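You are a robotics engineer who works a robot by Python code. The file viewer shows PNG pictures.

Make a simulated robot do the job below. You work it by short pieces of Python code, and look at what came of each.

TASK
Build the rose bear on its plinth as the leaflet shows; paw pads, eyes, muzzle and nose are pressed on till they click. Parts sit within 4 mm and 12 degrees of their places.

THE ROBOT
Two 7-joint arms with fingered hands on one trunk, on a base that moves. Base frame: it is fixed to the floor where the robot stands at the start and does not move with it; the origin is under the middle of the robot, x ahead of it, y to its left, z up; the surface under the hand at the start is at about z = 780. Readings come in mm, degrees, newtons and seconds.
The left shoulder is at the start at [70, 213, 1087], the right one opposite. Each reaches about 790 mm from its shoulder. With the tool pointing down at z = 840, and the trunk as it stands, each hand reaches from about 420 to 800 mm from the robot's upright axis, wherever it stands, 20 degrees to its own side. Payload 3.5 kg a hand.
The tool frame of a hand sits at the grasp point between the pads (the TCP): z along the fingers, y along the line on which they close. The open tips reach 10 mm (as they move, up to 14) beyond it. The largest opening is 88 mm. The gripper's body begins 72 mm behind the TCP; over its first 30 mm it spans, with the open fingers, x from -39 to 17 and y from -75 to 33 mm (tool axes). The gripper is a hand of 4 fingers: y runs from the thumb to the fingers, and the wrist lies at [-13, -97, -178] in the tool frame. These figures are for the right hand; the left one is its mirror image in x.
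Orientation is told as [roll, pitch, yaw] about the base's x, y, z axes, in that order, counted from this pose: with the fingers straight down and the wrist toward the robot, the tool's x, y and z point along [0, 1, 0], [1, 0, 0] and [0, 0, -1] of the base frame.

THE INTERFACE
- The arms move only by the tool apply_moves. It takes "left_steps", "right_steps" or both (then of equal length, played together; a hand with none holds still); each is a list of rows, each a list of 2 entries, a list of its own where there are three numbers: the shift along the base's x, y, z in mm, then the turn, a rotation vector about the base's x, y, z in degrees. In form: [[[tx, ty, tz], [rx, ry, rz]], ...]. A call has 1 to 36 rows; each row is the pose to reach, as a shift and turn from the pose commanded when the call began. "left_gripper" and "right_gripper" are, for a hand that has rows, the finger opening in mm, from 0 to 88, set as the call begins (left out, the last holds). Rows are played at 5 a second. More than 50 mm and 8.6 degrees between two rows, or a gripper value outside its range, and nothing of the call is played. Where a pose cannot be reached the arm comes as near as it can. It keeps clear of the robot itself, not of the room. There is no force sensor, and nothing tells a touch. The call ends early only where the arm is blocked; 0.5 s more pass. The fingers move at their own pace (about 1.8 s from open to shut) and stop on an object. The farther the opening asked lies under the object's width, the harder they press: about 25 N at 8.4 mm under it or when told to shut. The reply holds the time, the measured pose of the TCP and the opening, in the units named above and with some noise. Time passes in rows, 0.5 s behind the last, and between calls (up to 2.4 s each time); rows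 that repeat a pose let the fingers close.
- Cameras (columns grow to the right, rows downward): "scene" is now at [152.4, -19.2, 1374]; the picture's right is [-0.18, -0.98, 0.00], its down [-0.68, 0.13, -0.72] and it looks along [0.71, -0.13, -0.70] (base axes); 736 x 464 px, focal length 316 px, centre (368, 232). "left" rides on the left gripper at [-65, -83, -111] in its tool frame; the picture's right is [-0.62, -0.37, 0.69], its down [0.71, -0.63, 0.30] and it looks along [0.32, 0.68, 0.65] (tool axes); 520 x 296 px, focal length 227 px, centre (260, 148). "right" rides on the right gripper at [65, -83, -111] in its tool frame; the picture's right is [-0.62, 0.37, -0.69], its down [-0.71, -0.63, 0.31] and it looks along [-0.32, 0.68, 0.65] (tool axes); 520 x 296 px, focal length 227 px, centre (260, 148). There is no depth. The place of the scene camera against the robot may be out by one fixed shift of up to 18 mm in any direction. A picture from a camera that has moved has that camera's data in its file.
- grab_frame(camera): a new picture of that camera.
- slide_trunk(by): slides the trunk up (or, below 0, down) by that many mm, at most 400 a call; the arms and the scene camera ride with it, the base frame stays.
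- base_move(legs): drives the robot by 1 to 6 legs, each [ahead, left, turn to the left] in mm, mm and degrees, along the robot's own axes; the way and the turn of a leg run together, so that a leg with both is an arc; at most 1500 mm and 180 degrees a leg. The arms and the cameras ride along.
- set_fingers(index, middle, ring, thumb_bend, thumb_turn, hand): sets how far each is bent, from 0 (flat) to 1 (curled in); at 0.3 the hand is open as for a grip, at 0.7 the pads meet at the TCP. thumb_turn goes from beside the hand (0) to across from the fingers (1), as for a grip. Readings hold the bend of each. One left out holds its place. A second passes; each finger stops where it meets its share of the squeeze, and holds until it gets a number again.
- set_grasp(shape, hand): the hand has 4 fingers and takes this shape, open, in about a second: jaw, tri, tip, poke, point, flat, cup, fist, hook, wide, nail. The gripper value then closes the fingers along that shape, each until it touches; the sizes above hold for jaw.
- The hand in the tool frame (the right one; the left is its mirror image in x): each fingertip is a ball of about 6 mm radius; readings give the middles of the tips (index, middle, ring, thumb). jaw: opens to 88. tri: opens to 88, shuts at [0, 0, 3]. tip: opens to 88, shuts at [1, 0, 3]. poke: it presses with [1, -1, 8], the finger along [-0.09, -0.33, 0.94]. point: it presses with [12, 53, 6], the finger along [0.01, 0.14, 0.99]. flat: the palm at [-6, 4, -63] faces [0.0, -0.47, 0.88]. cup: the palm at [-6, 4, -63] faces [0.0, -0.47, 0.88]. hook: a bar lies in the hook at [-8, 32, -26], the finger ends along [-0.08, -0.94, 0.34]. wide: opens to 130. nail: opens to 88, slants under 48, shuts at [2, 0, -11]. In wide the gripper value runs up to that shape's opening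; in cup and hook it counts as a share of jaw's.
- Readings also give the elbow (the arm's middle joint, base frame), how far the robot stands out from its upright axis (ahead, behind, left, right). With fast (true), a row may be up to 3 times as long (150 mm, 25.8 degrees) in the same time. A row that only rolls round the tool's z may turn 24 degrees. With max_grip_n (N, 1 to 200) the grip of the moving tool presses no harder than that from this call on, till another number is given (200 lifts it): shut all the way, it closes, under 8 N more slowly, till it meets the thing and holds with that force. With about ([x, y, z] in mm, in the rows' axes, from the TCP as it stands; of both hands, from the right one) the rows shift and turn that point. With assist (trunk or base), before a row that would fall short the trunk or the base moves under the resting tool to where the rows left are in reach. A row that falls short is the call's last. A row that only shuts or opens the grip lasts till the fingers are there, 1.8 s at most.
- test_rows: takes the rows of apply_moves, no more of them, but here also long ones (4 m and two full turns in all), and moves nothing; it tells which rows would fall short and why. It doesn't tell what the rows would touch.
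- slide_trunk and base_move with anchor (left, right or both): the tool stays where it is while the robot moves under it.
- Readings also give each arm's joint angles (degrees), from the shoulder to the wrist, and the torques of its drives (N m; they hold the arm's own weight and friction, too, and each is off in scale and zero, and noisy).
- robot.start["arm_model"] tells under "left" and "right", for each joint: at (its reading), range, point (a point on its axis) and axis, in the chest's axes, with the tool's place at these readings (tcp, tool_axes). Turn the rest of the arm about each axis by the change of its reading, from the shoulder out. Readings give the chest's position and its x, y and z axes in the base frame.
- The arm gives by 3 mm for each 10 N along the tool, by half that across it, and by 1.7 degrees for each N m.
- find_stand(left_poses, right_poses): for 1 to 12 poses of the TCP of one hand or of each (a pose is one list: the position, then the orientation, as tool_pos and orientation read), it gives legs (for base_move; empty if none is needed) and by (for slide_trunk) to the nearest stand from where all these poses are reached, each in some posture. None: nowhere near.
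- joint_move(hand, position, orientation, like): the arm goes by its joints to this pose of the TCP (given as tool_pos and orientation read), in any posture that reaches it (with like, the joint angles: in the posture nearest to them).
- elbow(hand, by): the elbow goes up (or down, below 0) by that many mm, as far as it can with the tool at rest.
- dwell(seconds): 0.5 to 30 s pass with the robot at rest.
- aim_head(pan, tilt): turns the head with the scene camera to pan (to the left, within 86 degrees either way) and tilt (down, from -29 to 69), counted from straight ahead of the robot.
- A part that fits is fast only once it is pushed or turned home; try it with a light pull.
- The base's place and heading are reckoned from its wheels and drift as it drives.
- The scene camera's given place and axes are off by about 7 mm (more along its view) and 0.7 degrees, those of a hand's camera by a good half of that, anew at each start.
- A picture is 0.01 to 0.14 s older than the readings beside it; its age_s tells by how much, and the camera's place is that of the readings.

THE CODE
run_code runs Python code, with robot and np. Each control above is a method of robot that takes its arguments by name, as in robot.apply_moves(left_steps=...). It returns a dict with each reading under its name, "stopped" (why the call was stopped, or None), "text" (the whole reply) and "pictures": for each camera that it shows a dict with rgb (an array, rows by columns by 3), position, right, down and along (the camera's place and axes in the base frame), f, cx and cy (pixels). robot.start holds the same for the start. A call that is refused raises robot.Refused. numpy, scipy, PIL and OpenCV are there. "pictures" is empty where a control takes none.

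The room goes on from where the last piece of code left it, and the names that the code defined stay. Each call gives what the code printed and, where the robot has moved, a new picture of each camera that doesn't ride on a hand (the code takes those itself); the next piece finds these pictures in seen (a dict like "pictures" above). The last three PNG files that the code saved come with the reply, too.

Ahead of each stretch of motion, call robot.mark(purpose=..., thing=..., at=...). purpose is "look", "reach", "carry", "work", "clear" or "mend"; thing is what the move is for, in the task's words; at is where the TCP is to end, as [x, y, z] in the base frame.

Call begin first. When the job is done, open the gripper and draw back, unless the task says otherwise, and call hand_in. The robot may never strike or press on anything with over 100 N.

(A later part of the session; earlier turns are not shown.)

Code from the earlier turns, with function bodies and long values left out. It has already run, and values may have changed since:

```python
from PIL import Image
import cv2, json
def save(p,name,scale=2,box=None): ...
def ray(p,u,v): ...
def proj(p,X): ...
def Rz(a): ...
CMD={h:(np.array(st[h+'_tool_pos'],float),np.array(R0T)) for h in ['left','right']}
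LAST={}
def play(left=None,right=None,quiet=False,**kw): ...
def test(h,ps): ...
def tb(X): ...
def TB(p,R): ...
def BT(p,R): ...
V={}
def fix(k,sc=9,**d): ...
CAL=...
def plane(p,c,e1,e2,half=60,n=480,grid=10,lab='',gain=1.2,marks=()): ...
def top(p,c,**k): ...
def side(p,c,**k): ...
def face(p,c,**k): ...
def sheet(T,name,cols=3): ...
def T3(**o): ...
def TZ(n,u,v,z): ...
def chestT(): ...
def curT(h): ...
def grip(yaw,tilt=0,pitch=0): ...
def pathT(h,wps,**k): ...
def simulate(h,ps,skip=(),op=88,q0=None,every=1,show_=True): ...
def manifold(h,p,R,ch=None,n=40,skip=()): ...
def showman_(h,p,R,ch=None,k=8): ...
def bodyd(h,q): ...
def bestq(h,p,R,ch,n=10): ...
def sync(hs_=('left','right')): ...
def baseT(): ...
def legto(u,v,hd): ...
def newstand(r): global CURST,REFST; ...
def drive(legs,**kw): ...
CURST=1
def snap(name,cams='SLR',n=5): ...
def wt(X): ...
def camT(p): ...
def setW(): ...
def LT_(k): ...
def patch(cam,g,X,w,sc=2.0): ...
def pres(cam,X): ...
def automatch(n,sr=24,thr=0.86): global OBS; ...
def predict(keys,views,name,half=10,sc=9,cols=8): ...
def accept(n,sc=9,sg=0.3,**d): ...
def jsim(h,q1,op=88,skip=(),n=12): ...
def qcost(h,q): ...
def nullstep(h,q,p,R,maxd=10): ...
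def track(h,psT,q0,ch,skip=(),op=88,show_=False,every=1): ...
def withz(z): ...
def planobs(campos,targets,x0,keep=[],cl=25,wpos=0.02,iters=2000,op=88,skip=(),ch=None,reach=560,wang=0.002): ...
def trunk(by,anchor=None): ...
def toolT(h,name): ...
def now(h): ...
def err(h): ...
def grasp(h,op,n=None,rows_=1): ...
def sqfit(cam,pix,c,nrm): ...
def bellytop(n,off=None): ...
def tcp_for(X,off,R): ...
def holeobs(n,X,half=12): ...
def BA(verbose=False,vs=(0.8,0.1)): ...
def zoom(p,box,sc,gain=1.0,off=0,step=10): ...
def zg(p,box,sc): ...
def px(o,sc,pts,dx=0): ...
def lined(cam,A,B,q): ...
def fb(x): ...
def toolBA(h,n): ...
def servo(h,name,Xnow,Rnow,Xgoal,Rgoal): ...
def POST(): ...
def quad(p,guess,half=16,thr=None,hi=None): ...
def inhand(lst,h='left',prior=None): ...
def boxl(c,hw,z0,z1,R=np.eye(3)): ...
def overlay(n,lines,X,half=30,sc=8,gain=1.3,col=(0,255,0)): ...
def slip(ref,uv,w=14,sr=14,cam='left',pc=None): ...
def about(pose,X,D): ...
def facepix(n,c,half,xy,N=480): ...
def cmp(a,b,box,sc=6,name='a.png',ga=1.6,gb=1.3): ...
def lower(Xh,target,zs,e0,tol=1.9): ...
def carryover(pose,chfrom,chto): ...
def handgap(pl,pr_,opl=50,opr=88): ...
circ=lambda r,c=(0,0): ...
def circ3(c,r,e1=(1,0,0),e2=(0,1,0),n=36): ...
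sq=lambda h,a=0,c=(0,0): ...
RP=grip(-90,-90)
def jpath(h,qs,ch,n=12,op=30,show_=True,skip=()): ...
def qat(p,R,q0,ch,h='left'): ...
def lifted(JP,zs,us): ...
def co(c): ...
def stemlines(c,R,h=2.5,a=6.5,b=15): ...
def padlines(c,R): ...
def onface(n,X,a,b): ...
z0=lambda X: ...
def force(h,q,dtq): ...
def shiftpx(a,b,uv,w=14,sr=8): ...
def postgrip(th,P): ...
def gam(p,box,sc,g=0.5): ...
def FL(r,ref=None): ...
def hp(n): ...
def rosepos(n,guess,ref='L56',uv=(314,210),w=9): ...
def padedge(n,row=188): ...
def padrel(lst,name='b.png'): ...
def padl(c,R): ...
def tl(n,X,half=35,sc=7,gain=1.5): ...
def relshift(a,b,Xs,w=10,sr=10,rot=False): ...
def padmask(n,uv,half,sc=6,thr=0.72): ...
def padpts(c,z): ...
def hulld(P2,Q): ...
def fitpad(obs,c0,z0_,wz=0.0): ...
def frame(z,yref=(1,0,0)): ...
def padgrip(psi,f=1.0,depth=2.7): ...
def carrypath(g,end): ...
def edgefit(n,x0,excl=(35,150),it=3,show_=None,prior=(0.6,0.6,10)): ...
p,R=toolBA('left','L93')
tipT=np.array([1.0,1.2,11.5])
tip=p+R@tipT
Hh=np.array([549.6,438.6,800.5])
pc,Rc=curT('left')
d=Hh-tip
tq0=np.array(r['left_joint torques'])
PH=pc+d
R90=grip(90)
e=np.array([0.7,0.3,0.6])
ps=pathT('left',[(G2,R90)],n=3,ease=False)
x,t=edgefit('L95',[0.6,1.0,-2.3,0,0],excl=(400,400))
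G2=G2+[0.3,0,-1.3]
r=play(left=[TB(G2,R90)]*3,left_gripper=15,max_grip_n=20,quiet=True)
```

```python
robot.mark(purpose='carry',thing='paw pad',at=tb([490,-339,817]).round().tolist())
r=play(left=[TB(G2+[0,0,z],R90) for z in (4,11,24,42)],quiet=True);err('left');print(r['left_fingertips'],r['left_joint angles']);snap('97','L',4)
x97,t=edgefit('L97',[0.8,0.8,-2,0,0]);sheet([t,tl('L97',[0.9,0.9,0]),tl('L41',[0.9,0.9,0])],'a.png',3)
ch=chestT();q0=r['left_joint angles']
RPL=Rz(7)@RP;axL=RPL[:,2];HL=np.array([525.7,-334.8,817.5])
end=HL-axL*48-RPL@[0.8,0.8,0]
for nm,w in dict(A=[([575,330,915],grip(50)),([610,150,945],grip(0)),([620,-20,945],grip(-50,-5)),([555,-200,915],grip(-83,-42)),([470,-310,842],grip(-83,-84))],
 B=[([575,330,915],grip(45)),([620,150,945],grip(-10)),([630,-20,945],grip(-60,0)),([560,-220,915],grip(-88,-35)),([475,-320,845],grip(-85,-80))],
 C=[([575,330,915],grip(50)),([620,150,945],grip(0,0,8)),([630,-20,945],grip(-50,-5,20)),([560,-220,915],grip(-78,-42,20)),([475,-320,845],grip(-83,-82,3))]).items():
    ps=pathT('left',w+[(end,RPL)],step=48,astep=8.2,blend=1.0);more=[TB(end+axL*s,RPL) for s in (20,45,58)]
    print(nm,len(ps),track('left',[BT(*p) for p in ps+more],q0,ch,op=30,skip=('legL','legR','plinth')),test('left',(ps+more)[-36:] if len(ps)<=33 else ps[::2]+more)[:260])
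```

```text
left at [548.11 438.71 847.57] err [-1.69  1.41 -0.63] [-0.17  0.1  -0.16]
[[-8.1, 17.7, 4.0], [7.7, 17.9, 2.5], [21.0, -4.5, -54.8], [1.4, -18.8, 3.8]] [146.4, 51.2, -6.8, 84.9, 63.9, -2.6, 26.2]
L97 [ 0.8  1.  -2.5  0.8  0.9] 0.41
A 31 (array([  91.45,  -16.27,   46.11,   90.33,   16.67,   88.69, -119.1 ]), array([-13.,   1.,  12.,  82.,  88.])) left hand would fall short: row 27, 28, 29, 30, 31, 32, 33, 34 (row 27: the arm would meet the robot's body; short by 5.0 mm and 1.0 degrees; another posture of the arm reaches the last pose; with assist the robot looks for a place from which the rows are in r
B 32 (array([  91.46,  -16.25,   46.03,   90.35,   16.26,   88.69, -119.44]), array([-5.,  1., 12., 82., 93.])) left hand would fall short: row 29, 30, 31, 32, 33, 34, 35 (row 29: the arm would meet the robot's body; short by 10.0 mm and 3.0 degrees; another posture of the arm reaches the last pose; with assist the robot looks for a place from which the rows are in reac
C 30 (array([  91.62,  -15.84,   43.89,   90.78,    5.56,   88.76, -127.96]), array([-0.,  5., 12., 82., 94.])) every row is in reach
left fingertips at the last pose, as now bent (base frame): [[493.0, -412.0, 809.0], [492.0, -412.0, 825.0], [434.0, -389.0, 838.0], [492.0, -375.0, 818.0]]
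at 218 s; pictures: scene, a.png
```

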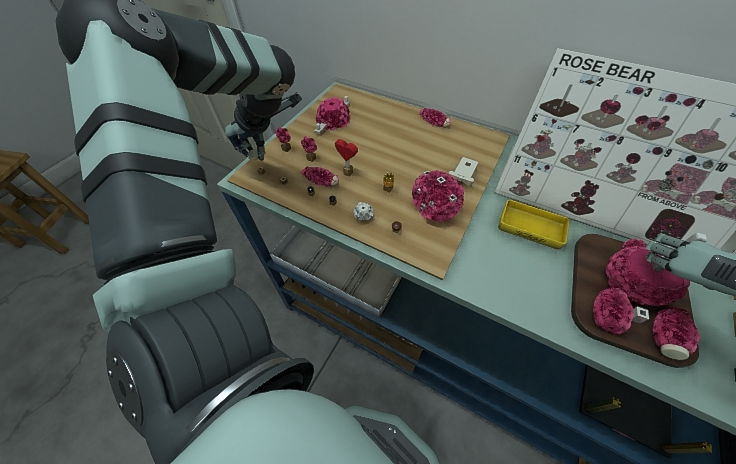

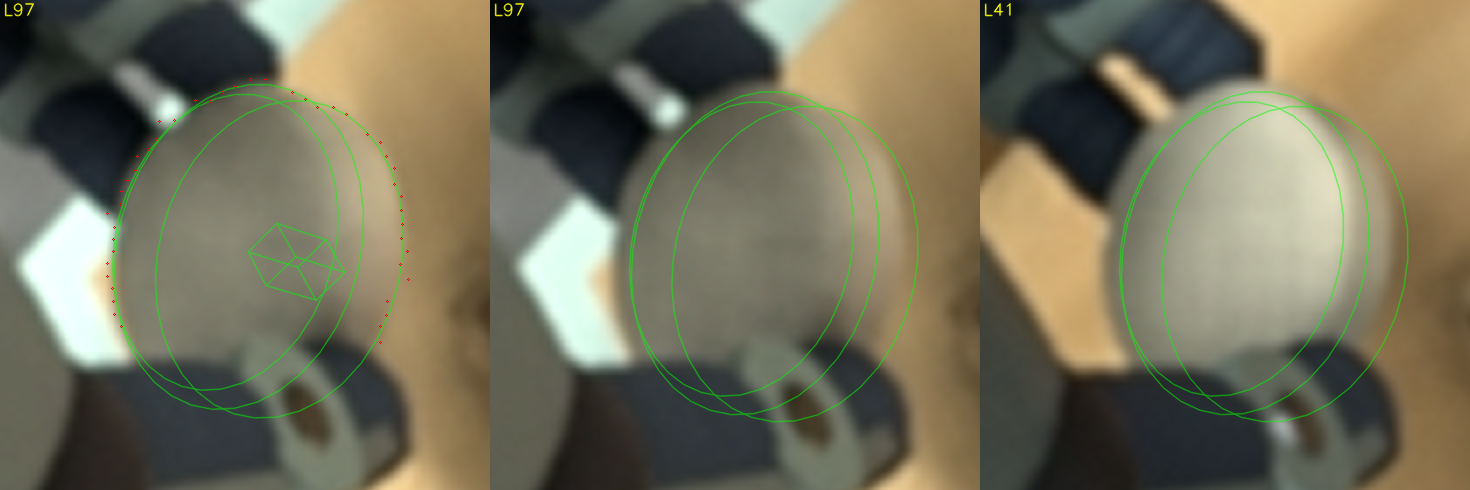

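```python
leg=legto(-22,-132,-12.84);print(leg)
r=drive([leg],anchor='right')
snap('98','SLR',5)
for n in ('S98','R98'): automatch(n,sr=40)
BA();print(CAL['stand'][CURST],baseT(),curT('left')[0],curT('right')[0])
ch=chestT();q0=r['left_joint angles']
for nm,w in dict(A=[([520,300,915],grip(50)),([560,130,945],grip(0)),([570,-20,945],grip(-50,-5)),([515,-200,915],grip(-83,-42)),([465,-310,842],grip(-83,-84))],
 C=[([520,300,915],grip(50)),([565,130,945],grip(0,0,5)),([575,-20,945],grip(-50,-5,12)),([520,-200,915],grip(-80,-42,12)),([465,-315,845],grip(-83,-82,2))]).items():
    ps=pathT('left',w+[(end,RPL)],step=48,astep=8.2,blend=1.0);more=[TB(end+axL*s,RPL) for s in (20,45,58)]
    print(nm,len(ps),track('left',[BT(*p) for p in ps+more],q0,ch,op=30,skip=('legL','legR','plinth')),test('left',ps+more)[:260])
Image.fromarray(zoom(V['R98'],(170,120,330,280),4,1.6)).save('a.png')
```

```text
[-63.0, -44.9, 0.03]
left pos [520.8 348.6 848. ] rpy [0.2, 0.1, 82.9] err [-2.26 -1.36  0.7 ] [0.1  0.12 0.11] open 21.3 
  q [146.3, 51.2, -6.8, 84.9, 63.9, -2.7, 26.2] elb [295.2, 222.4, 1195.7] tq [8.3, -10.88, 2.53, -3.66, 0.29, 0.34, 0.06]
right pos [ 594.2 -448.5  889.4] rpy [-47.8, 0.0, 82.8] err [ 0.21 -1.49 -1.56] [0.08 0.15 0.02] open 30.7 
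  q [109.9, 6.9, 3.4, 52.1, -47.5, -18.2, -94.3] elb [208.3, -486.0, 1132.5] tq [15.14, -1.35, 1.56, -4.46, -0.57, 0.68, 0.02]
  t 219.9 chest [-37.9, -130.6, 1059.8] base [-41.9, -128.7, -20.0]
[726.0, 265.0, 690.0, 310.0]
S98 192 192 shift px [1.27 1.09]
R98 33 31 shift px [-0.03  0.09]
[3.41 0.68 0.18] (array([ -21.31, -133.5 , 1059.81]), np.float64(-12.882175250912857)) [478.84 410.9  847.3 ] [ 647.47 -371.25  890.96]
A 31 (array([  97.3 ,  -14.12,   34.77,   87.35,    7.97,   79.73, -114.93]), array([ -0.,   7.,  12.,  82., 107.])) every row is in reach
left fingertips at the last pose, as now bent (base frame): [[491.0, -414.0, 810.0], [490.0, -414.0, 826.0], [432.0, -392.0, 839.0], [489.0, -377.0, 818.0]]
C 30 (array([  94.91,  -11.12,   33.4 ,   87.11,  -13.69,   79.55, -135.89]), array([ -0.,   9.,  12.,  82., 108.])) every row is in reach
left fingertips at the last pose, as now bent (base frame): [[491.0, -414.0, 810.0], [490.0, -414.0, 826.0], [432.0, -392.0, 839.0], [489.0, -377.0, 818.0]]
at 220 s; pictures: scene, a.png
```

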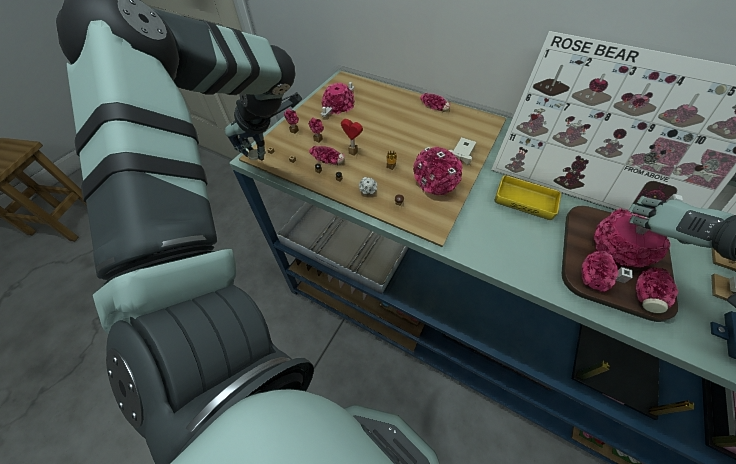

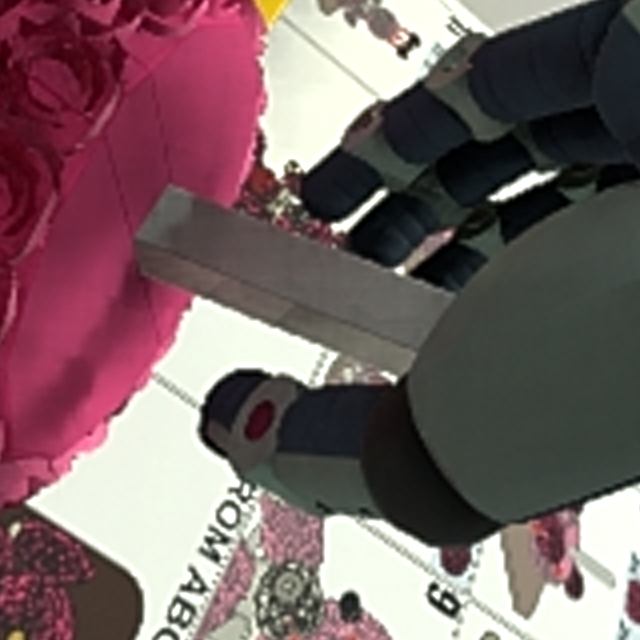

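```python
print(shiftpx('L97','L98',(264,188),w=9))
pr,Rr=curT('right');Pst=np.array([652,-372,890.])
gr=about((pr+[0.7,-0.5,-0.5],Rr),Pst,Rz(5))
psr=pathT('right',[gr],n=4)
robot.mark(purpose='carry',thing='paw pad',at=tb(end).round().tolist())
r=play(left=ps,right=psr,right_gripper=0,max_grip_n=20);err('left');err('right');print(r['right_fingertips'])
snap('99','SLR',5)
for n in ('S99','R99','L99'): automatch(n)
BA()
x99,t=edgefit('L99',[0.8,0.8,-2,0,0])
pl_=lambda n,X,**k: plane(V[n],X,-Rz(7)[:,1],[0,0,1],half=20,n=490,grid=5,gain=2.3,marks=[(sq(2.6),(255,255,0))],**k)
sheet([t,pl_('L99',HL),pl_('S99',HL)],'a.png',3);save(V['L99'],'b.png',2)
```

```text
(array([-0.31,  0.92], dtype=float32), 0.8)
left pos [ 428.8 -395.9  819.5] rpy [89.7, -0.1, -90.1] err [-0.85 -0.94  2.8 ] [-0.1   0.3  -0.02] open 21.2 
  q [90.3, -18.8, 50.7, 88.3, 65.3, 88.7, -75.3] elb [313.1, -155.8, 1043.0] tq [11.46, 0.74, 3.86, -0.49, 0.28, 0.73, 0.04]
right pos [ 596.7 -450.1  888. ] rpy [-47.7, -0.2, 87.4] err [ 2.13 -2.18 -2.46] [ 0.27  0.25 -0.38] open 7.6 
  q [104.9, 8.8, 6.8, 42.5, -51.3, -26.1, -93.9] elb [211.5, -491.1, 1107.5] tq [15.38, 0.47, 0.99, -4.33, -0.57, 0.21, -0.05]
  t 227.1 chest [-36.2, -131.1, 1059.9] base [-41.5, -128.6, -20.0]
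left at [ 477.93 -339.91  817.79] err [-0.03 -0.05  1.09] [0.13 0.31 0.07]
right at [ 651.37 -374.84  889.28] err [ 3.22 -2.76 -1.17] [ 0.26  0.09 -0.28]
[[6.8, 11.5, 3.1], [-8.2, 8.6, 4.0], [-22.3, 6.5, 0.0], [-0.6, -5.2, 1.0]]
S99 193 193 shift px [ 0.41 -0.1 ]
R99 43 42 shift px [-0.62  1.26]
L99 49 34 shift px [ 0.66 -0.85]
L99 [ 1.1  1.4 -0.4 -0.6  1.6] 0.41
at 227 s; pictures: scene, a.png, b.png
```

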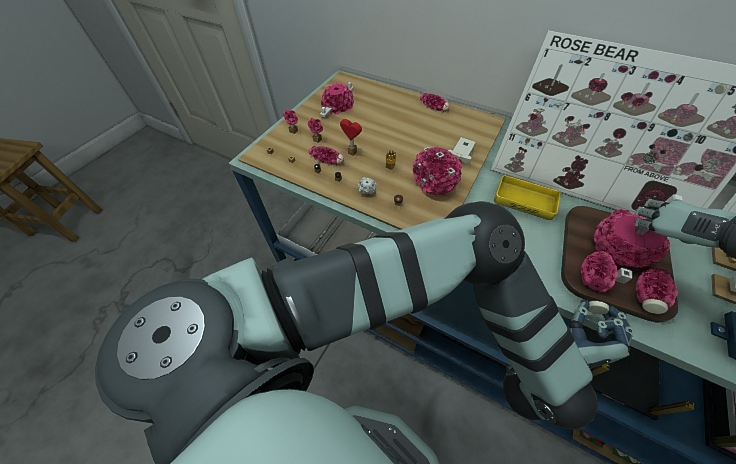

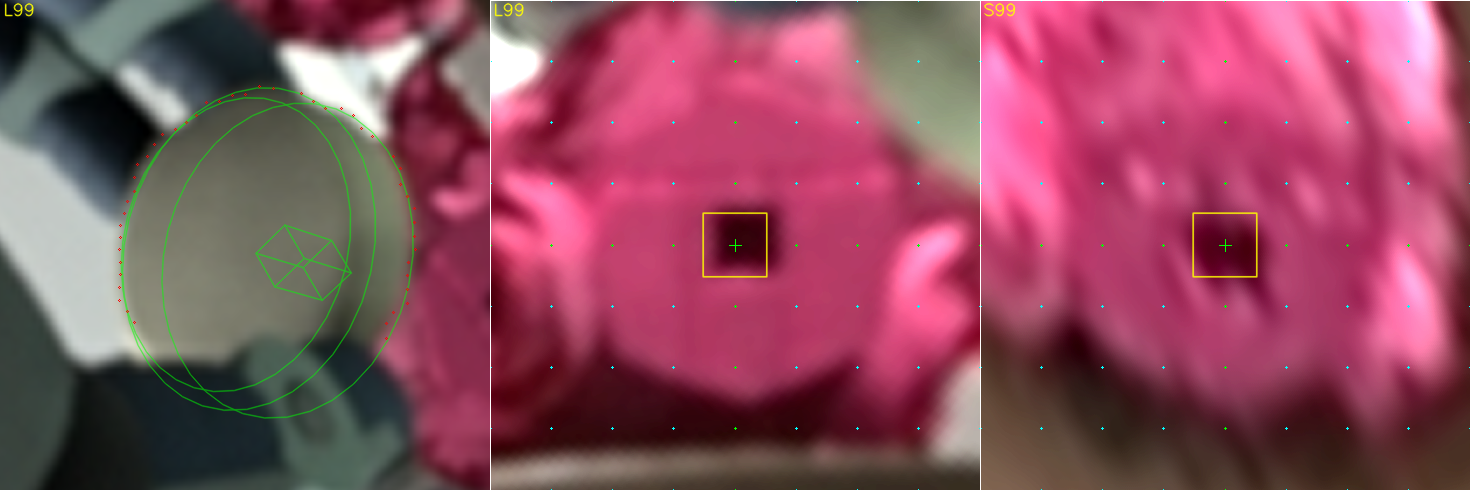

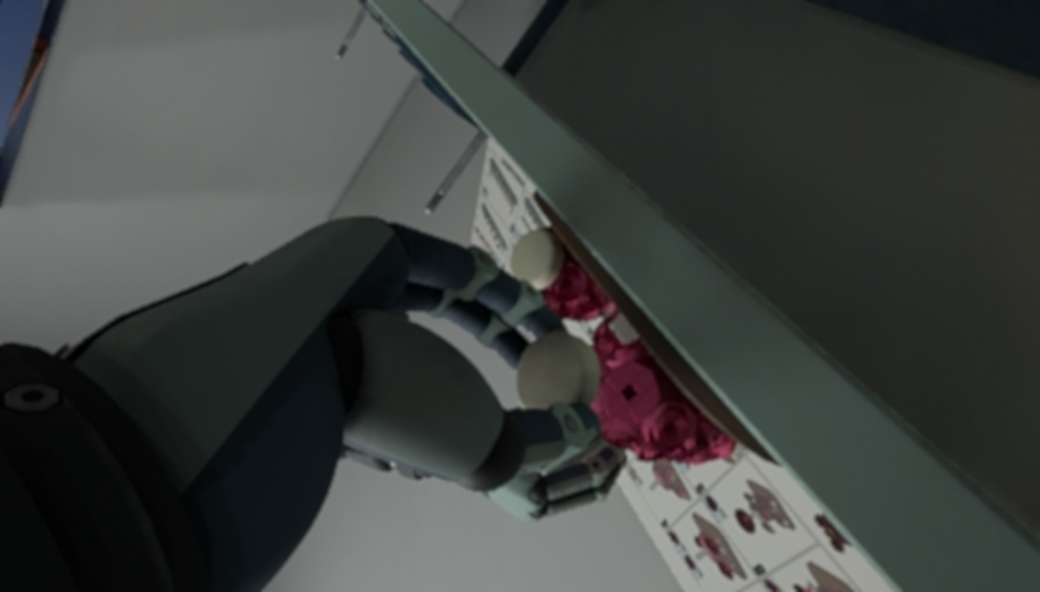

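```python
def holeon(n,X,nrm,half=8):
    cam=camT(V[n]);Q=quad(V[n],proj(cam,X),half);o,d=ray(cam,*Q.mean(0));return o+d*((X-o)@nrm)/(d@nrm),len(Q)/36
e1=-Rz(7)[:,1]
HL,_=T3(L99=tuple(proj(camT(V['L99']),HL+0.9*e1+[0,0,0.5])),S99=tuple(proj(camT(V['S99']),HL+[0,0,-0.2])));print(HL,_)
tipT=np.array([1.4,1.1,15.6])
p,R=toolBA('left','L99');d=HL-(p+R@tipT);gap=d@axL;lat=d-gap*axL;print('gap',gap,'lat',lat)
pc,Rc=curT('left');tqL1=np.array(LAST['left_joint torques'])
robot.mark(purpose='work',thing='paw pad',at=tb(pc+d+8*axL).round().tolist())
r=play(left=[TB(pc+lat*s+axL*(gap-17)*s,Rc) for s in (0.6,1)],quiet=True);print(r['left_joint angles'],r['left_fingertips'])
snap('100','L',3)
p,R=toolBA('left','L100');H2,area=holeon('L100',HL,axL);d=H2-(p+R@tipT);gap=d@axL;lat=d-gap*axL;print('H2',H2,area,'gap',gap,'lat',lat,'slip',shiftpx('L99','L100',(264,188),w=9))
if np.linalg.norm(lat)<3 and 25<area<70:
    pc,Rc=curT('left');C0=pc+lat+axL*gap
    r=play(left=[TB(C0+axL*s,Rc) for s in (-9,-3,0.5,3,5)],quiet=True);err('left');FL(r,tqL1);print(r['left_joint angles'],r['left_fingertips']);snap('101','L',3);print(shiftpx('L99','L101',(264,188),w=9))
    sheet([pl_('L100',HL)]+[tl(n,[0.9,0.9,0],gain=2.2) for n in ('L99','L101')],'a.png',3)
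else: sheet([pl_('L100',HL),tl('L100',[0.9,0.9,0],gain=2.2)],'a.png',2)
```

```text
[ 525.25 -335.04  817.7 ] [[0.4, 0.4], [0.2, 0.2]]
gap 31.813374285421133 lat [-0.05  0.37 -2.92]
[93.1, -20.0, 45.5, 87.5, 57.9, 85.2, -76.5] [[-8.1, 17.7, 4.0], [6.6, 17.7, 3.5], [21.3, -3.9, -55.0], [0.3, -18.8, 3.4]]
H2 [ 525.28 -335.26  815.87] 21.305555555555557 gap 17.6202432501551 lat [ 0.13 -1.08  1.35] slip (array([-0.02, -0.01], dtype=float32), 0.99)
at 228 s; pictures: scene, a.png
```

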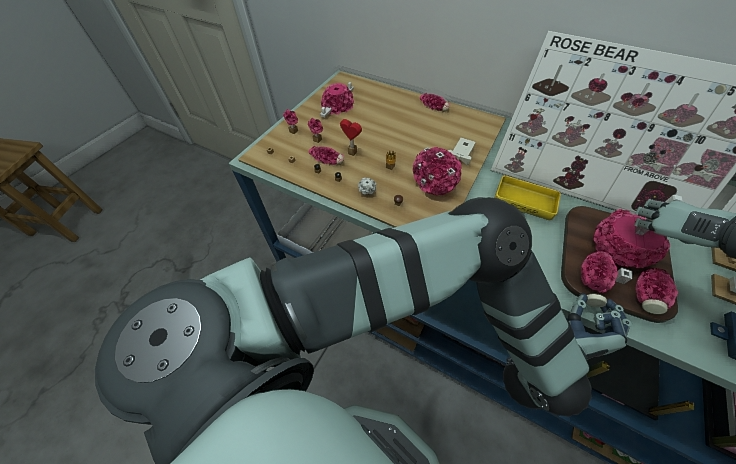

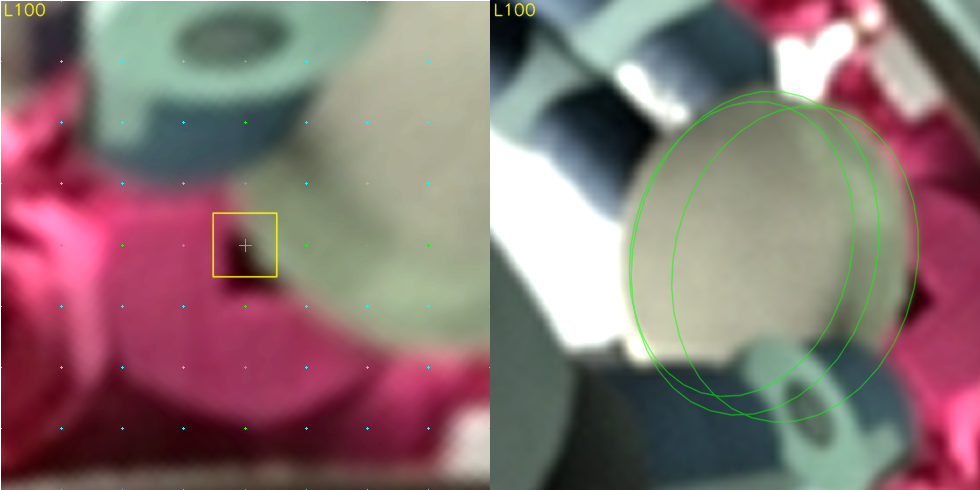

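```python
lat=np.array([0.2,-1.5,1.7]);pc,Rc=curT('left');C0=pc+lat+axL*gap
r=play(left=[TB(C0+axL*s,Rc) for s in (-10,-4,-0.5,2,4.5)],quiet=True);err('left');FL(r,tqL1);print(r['left_joint angles'],r['left_fingertips'],C0);snap('101','SL',3);print(shiftpx('L99','L101',(264,188),w=9))
sheet([zoom(V[n],(220,140,340,260),5,2.2) for n in ('L100','L101','L50')],'a.png',3)
Image.fromarray(zoom(V['S101'],(565,250,645,330),9,1.3)).save('b.png')
```

```text
left at [ 512.64 -336.2   815.9 ] err [-1.99  0.04  0.42] [ 0.08  0.38 -0.05]
   F [2.8 0.4 0.9]
[96.9, -19.4, 40.8, 87.6, 44.9, 81.6, -83.7] [[-8.1, 17.7, 4.0], [6.6, 17.7, 3.5], [21.3, -3.9, -55.0], [0.3, -18.8, 3.4]] [ 510.16 -336.78  815.48]
(array([ 0.01, -0.12], dtype=float32), 0.95)
at 229 s; pictures: scene, a.png, b.png
```

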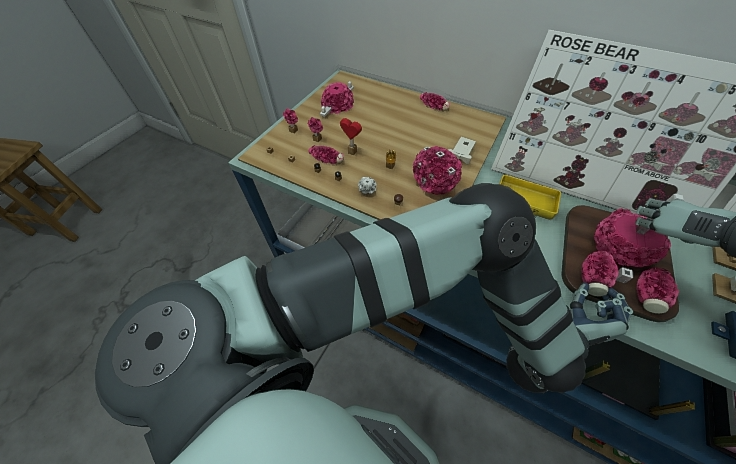

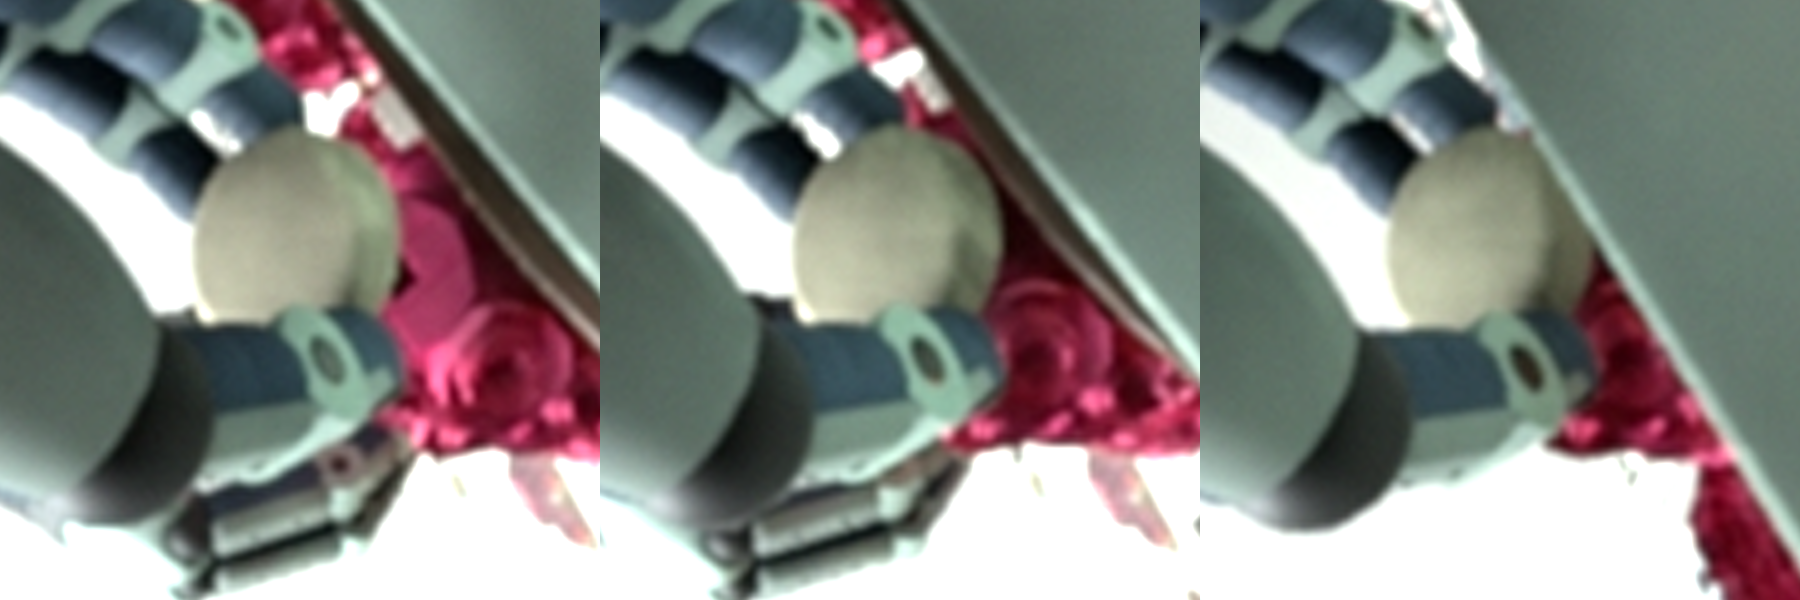

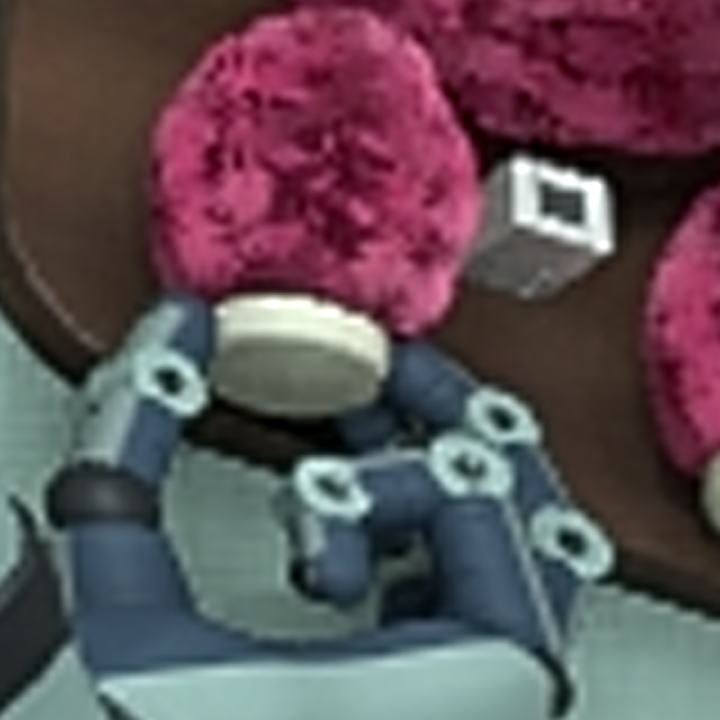

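```python
tqL2=np.array(r['left_joint torques'])
r=play(left=[TB(C0+axL*s,Rc) for s in (6.5,8.5)],quiet=True);err('left');FL(r,tqL2);snap('102','L',3);print(shiftpx('L99','L102',(264,188),w=9))
print(rosepos('L101',(307,211)),rosepos('L102',(304,211)))
sheet([zoom(V[n],(220,140,340,260),5,2.2) for n in ('L101','L102','L76')],'a.png',3)
```

```text
left at [ 516.26 -337.64  815.76] err [-2.33 -1.89  0.28] [-0.01  0.36 -0.1 ]
   F [ 3.2  0.8 -0.5]
(array([-0.1 , -0.06], dtype=float32), 0.96)
(array([305.19, 210.55]), 0.7312599420547485) (array([303.33, 210.98]), 0.6640725135803223)
at 230 s; pictures: scene, a.png
```

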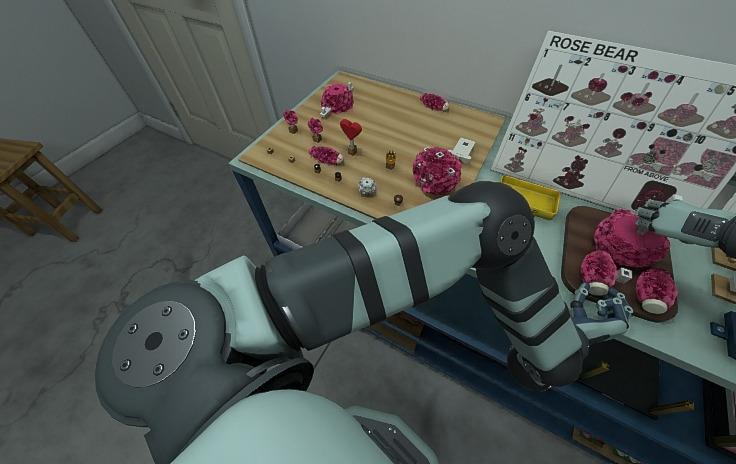

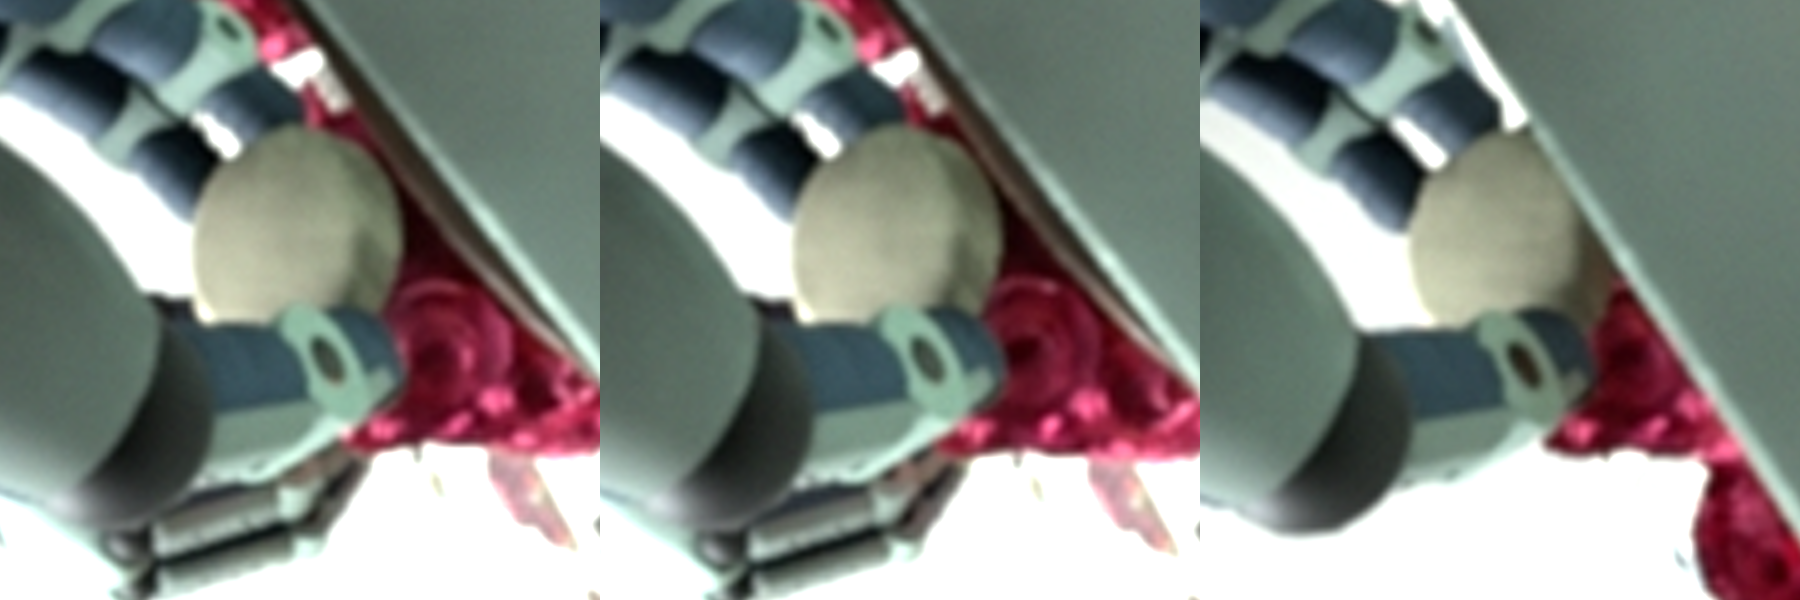

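```python
r=play(left=[TB(C0+axL*s,Rc) for s in (8,7.5,5.5,4)],left_gripper=36,quiet=True);err('left');FL(r,tqL2);snap('103','L',3)
print(rosepos('L103',(304,211)),rosepos('L73',(303,210)))
x,t=edgefit('L103',[0.8,0.8,1,0,0],excl=(400,400));x73,t73=edgefit('L73',[0.8,2.5,0.5,0,0],excl=(-1,20))
sheet([t,tl('L103',[0.9,0.9,0],gain=2.2),tl('L73',[0.9,0.9,0],gain=2.2)],'a.png',3)
```

```text
left at [ 513.05 -336.4   814.4 ] err [-1.07 -0.11 -1.08] [ 0.11  0.41 -0.01]
   F [ 0.9 -1.4 -1.7]
(array([305.85, 210.26]), 0.7385696768760681) (array([301.03, 206.59]), 0.7239867448806763)
L103 [-1.1 -0.9 -0.2  0.2  0.7] 0.51
L73 [  1.2   3.3  -1.6  -1.9 -13.9] 0.49
at 232 s; pictures: scene, a.png
```

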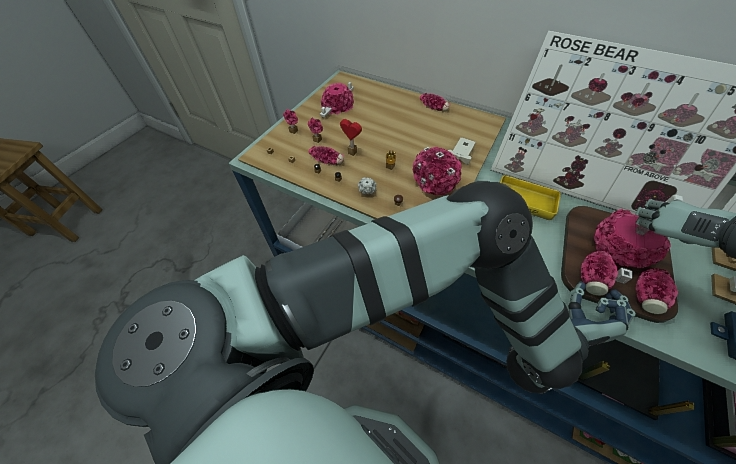

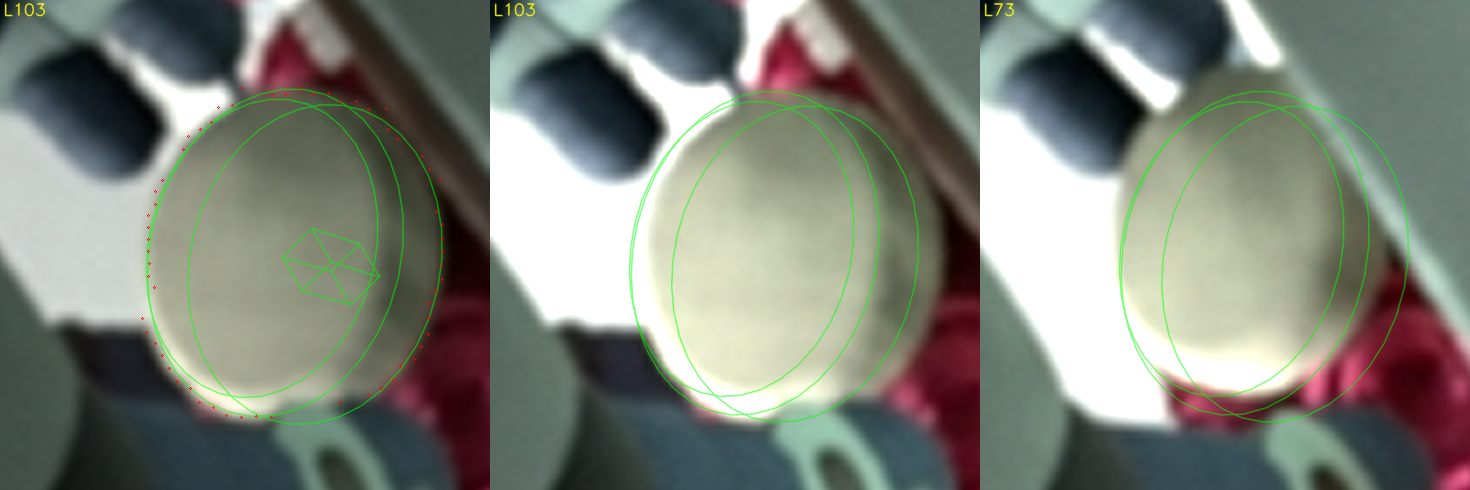

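```python
C1=C0+[0,0,-0.3]
r=play(left=[TB(C1+axL*5.2,Rc)]*4,left_gripper=15,max_grip_n=18,quiet=True);FL(r,tqL2);snap('104','L',3);print(r['left_fingertips'])
pr,Rr=curT('right')
r=play(left=[TB(C1+axL*s,Rc) for s in (8,11,13.5)],right=[TB(pr+axL*s,Rr) for s in (-1.5,-4,-6)],quiet=True);err('left');FL(r,tqL2);snap('105','LR',3);print(r['right_fingertips'])
r=play(left=[TB(C1+axL*s,Rc) for s in (10,7,5)],right=[TB(pr+axL*s,Rr) for s in (-3.5,-1,0)],quiet=True);err('left');FL(r,tqL2);snap('106','LR',3);tqL3=np.array(r['left_joint torques'])
padrel([('L106',(304,211)),('L105',(303,212)),('L104',(304,211)),('L102',(303,211)),('L76',(304,211))])
```

```text
F [ 6.6 -3.4 -1.3]
[[-6.7, 13.3, 2.7], [8.5, 13.5, 2.0], [20.0, -5.3, -50.0], [0.4, -14.9, 2.7]]
left at [ 513.02 -339.21  814.48] err [-10.53  -4.07  -0.7 ] [-0.08  0.81 -0.18]
   F [20.  -3.1 -3.6]
[[0.7, 10.9, 2.4], [-9.6, 8.1, 4.2], [-23.1, 5.3, -1.0], [-1.6, -8.1, 0.9]]
left at [ 514.9  -336.42  815.39] err [-0.22 -0.24  0.2 ] [0.1  0.28 0.11]
   F [ 0.5 -1.8 -1.3]
Traceback (most recent call last):
  File "code175", line 6, in <module>
    padrel([('L106',(304,211)),('L105',(303,212)),('L104',(304,211)),('L102',(303,211)),('L76',(304,211))])
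    ~~~~~~^^^^^^^^^^^^^^^^^^^^^^^^^^^^^^^^^^^^^^^^^^^^^^^^^^^^^^^^^^^^^^^^^^^^^^^^^^^^^^^^^^^^^^^^^^^^^^^^^
  File "code143", line 4, in padrel
    c_,mx=rosepos(n,gs);print(n,c_.round(2),round(mx,2),col)
          ~~~~~~~^^^^^^
  File "code139", line 4, in rosepos
    d,mx=subpix(cv2.matchTemplate(f(n)[v-w-sr:v+w+sr+8,u-w-sr+1:u+w+sr+1],A,cv2.TM_CCOEFF_NORMED));return np.array(guess)+d-sr,mx
                                                                                                          ~~~~~~~~~~~~~~~^~
TypeError: unsupported operand type(s) for +: 'int' and 'NoneType'
at 236 s; pictures: scene
```

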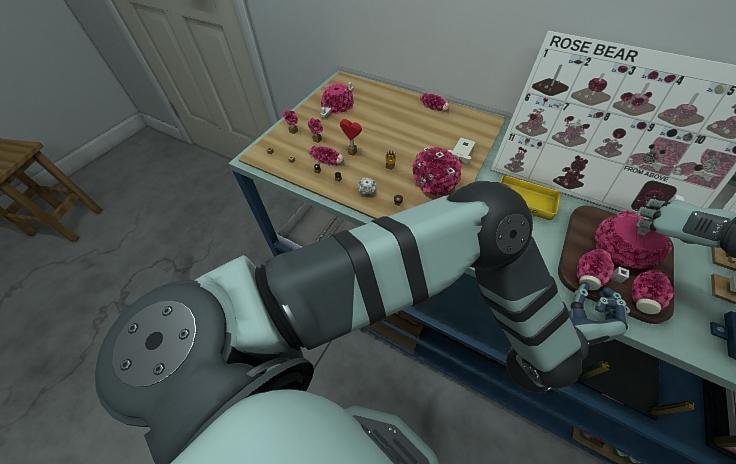

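```python
snap('106','S',5);automatch('S106');automatch('R106');BA()
sheet([zoom(V[n],(220,130,350,260),4,2.2) for n in ('L104','L105','L106')],'a.png',3)
sheet([top(V[n],[620,-374,797.5],half=140,n=700,grid=20,gain=1.5) for n in ('S99','S106')],'b.png',2)
sheet([zoom(V[n],(0,0,400,296),2,1.6) for n in ('R99','R106')],'c.png',2)
```

```text
S106 194 193 shift px [ 0.25 -0.14]
R106 47 42 shift px [-0.55  0.49]
at 236 s; pictures: a.png, b.png, c.png
```

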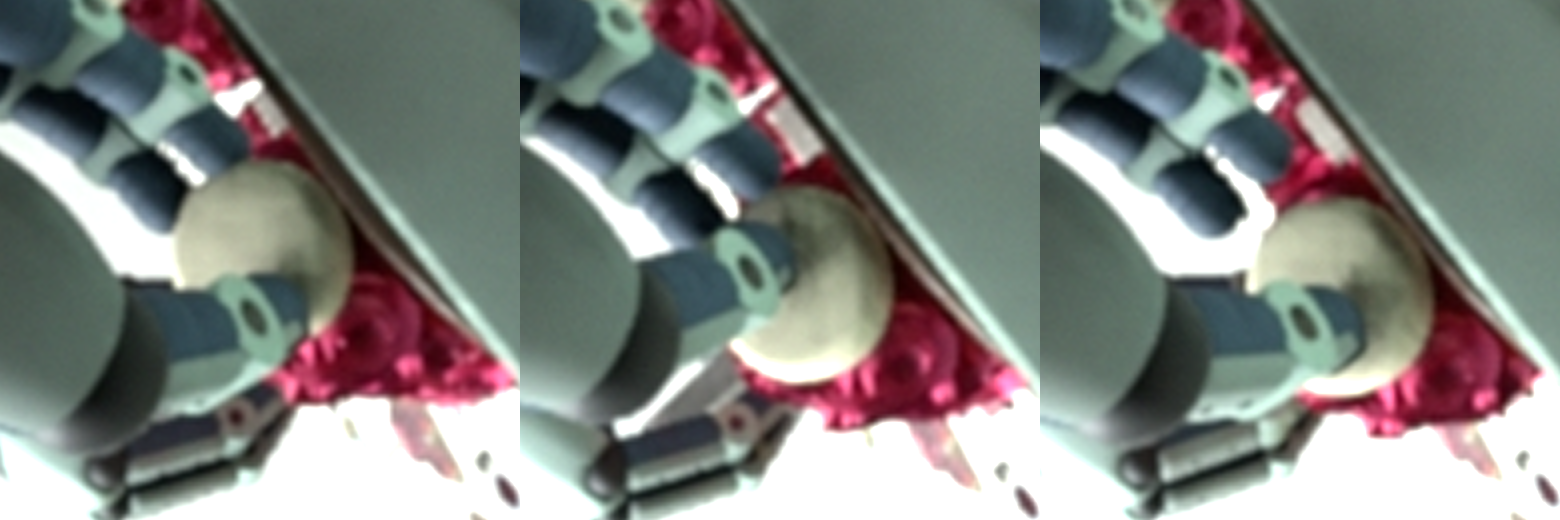

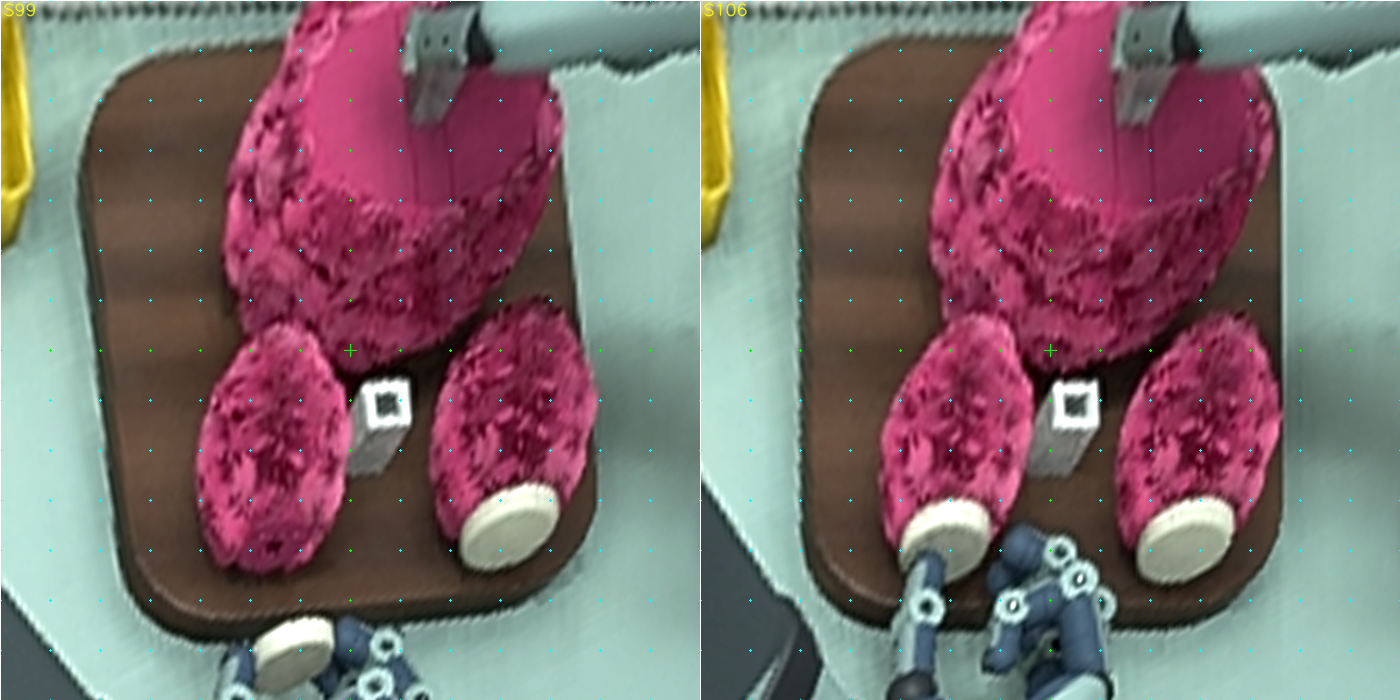

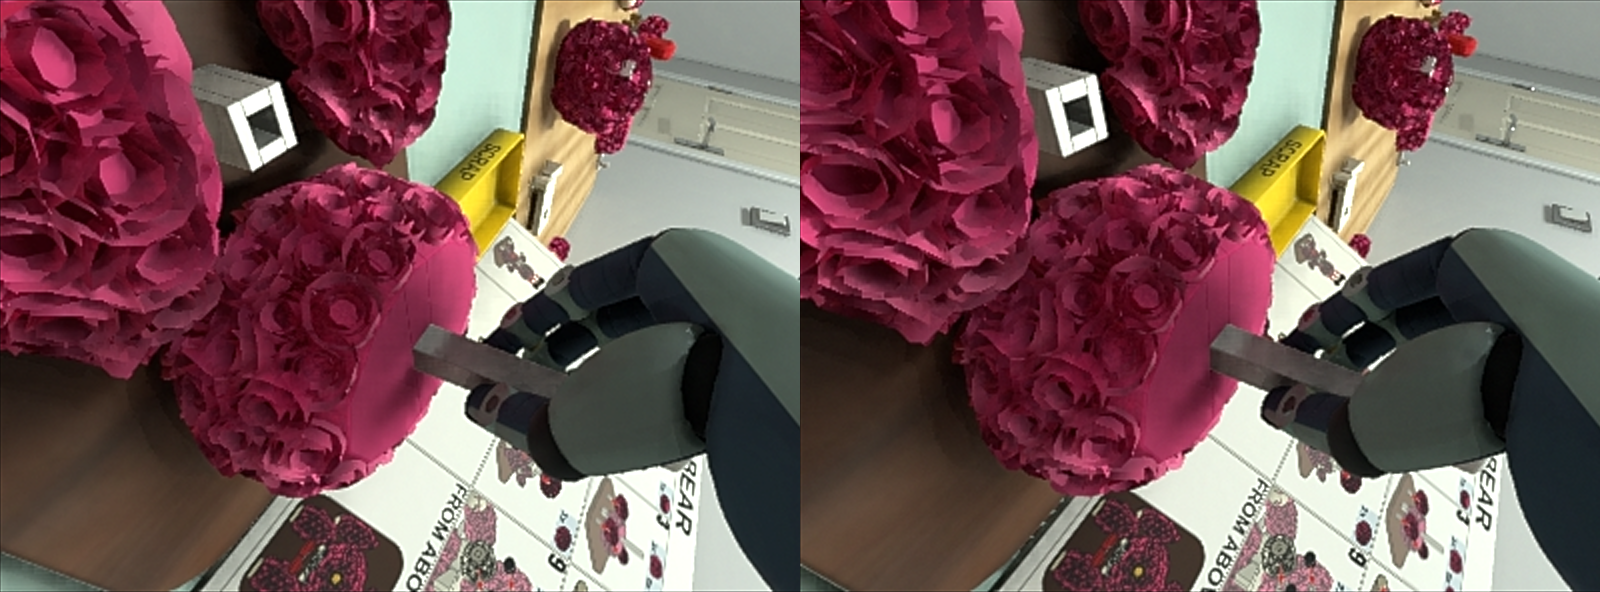

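```python
def padmask2(n,uv,half,sc=6,excl=None):
    box=(uv[0]-half,uv[1]-half,uv[0]+half,uv[1]+half);t=zoom(V[n],box,sc).astype(np.float32)
    m=((t[...,1]/(t[...,0]+1)>0.75)&(t[...,2]<t[...,0]*0.93)&(t[...,0]>35)).astype(np.uint8)
    m=cv2.morphologyEx(m,cv2.MORPH_OPEN,np.ones((7,7)));_,lab=cv2.connectedComponents(m);m=(lab==lab[half*sc,half*sc]).astype(np.uint8)
    cs,_=cv2.findContours(m,cv2.RETR_EXTERNAL,cv2.CHAIN_APPROX_NONE);c_=max(cs,key=len);c_=cv2.convexHull(c_)[:,0]
    return (c_+0.5)/sc+box[:2]
p,R=toolBA('left','L106');print(p)
best=np.array([526.,-324.5,816.])
RP0=Rz(-1)@RP
sheet([overlay('L106',padl(best,RP0),best,half=35,sc=8,gain=2),overlay('S106',padl(best,RP0),best,half=20,sc=14,gain=1.3),overlay('S106',padl(np.array([521.5,-417.5,817]),RP0),np.array([521.5,-417.5,817]),half=20,sc=14,gain=1.3)],'a.png',3)
```

```text
[ 514.81 -336.38  815.39]
at 236 s; pictures: a.png
```

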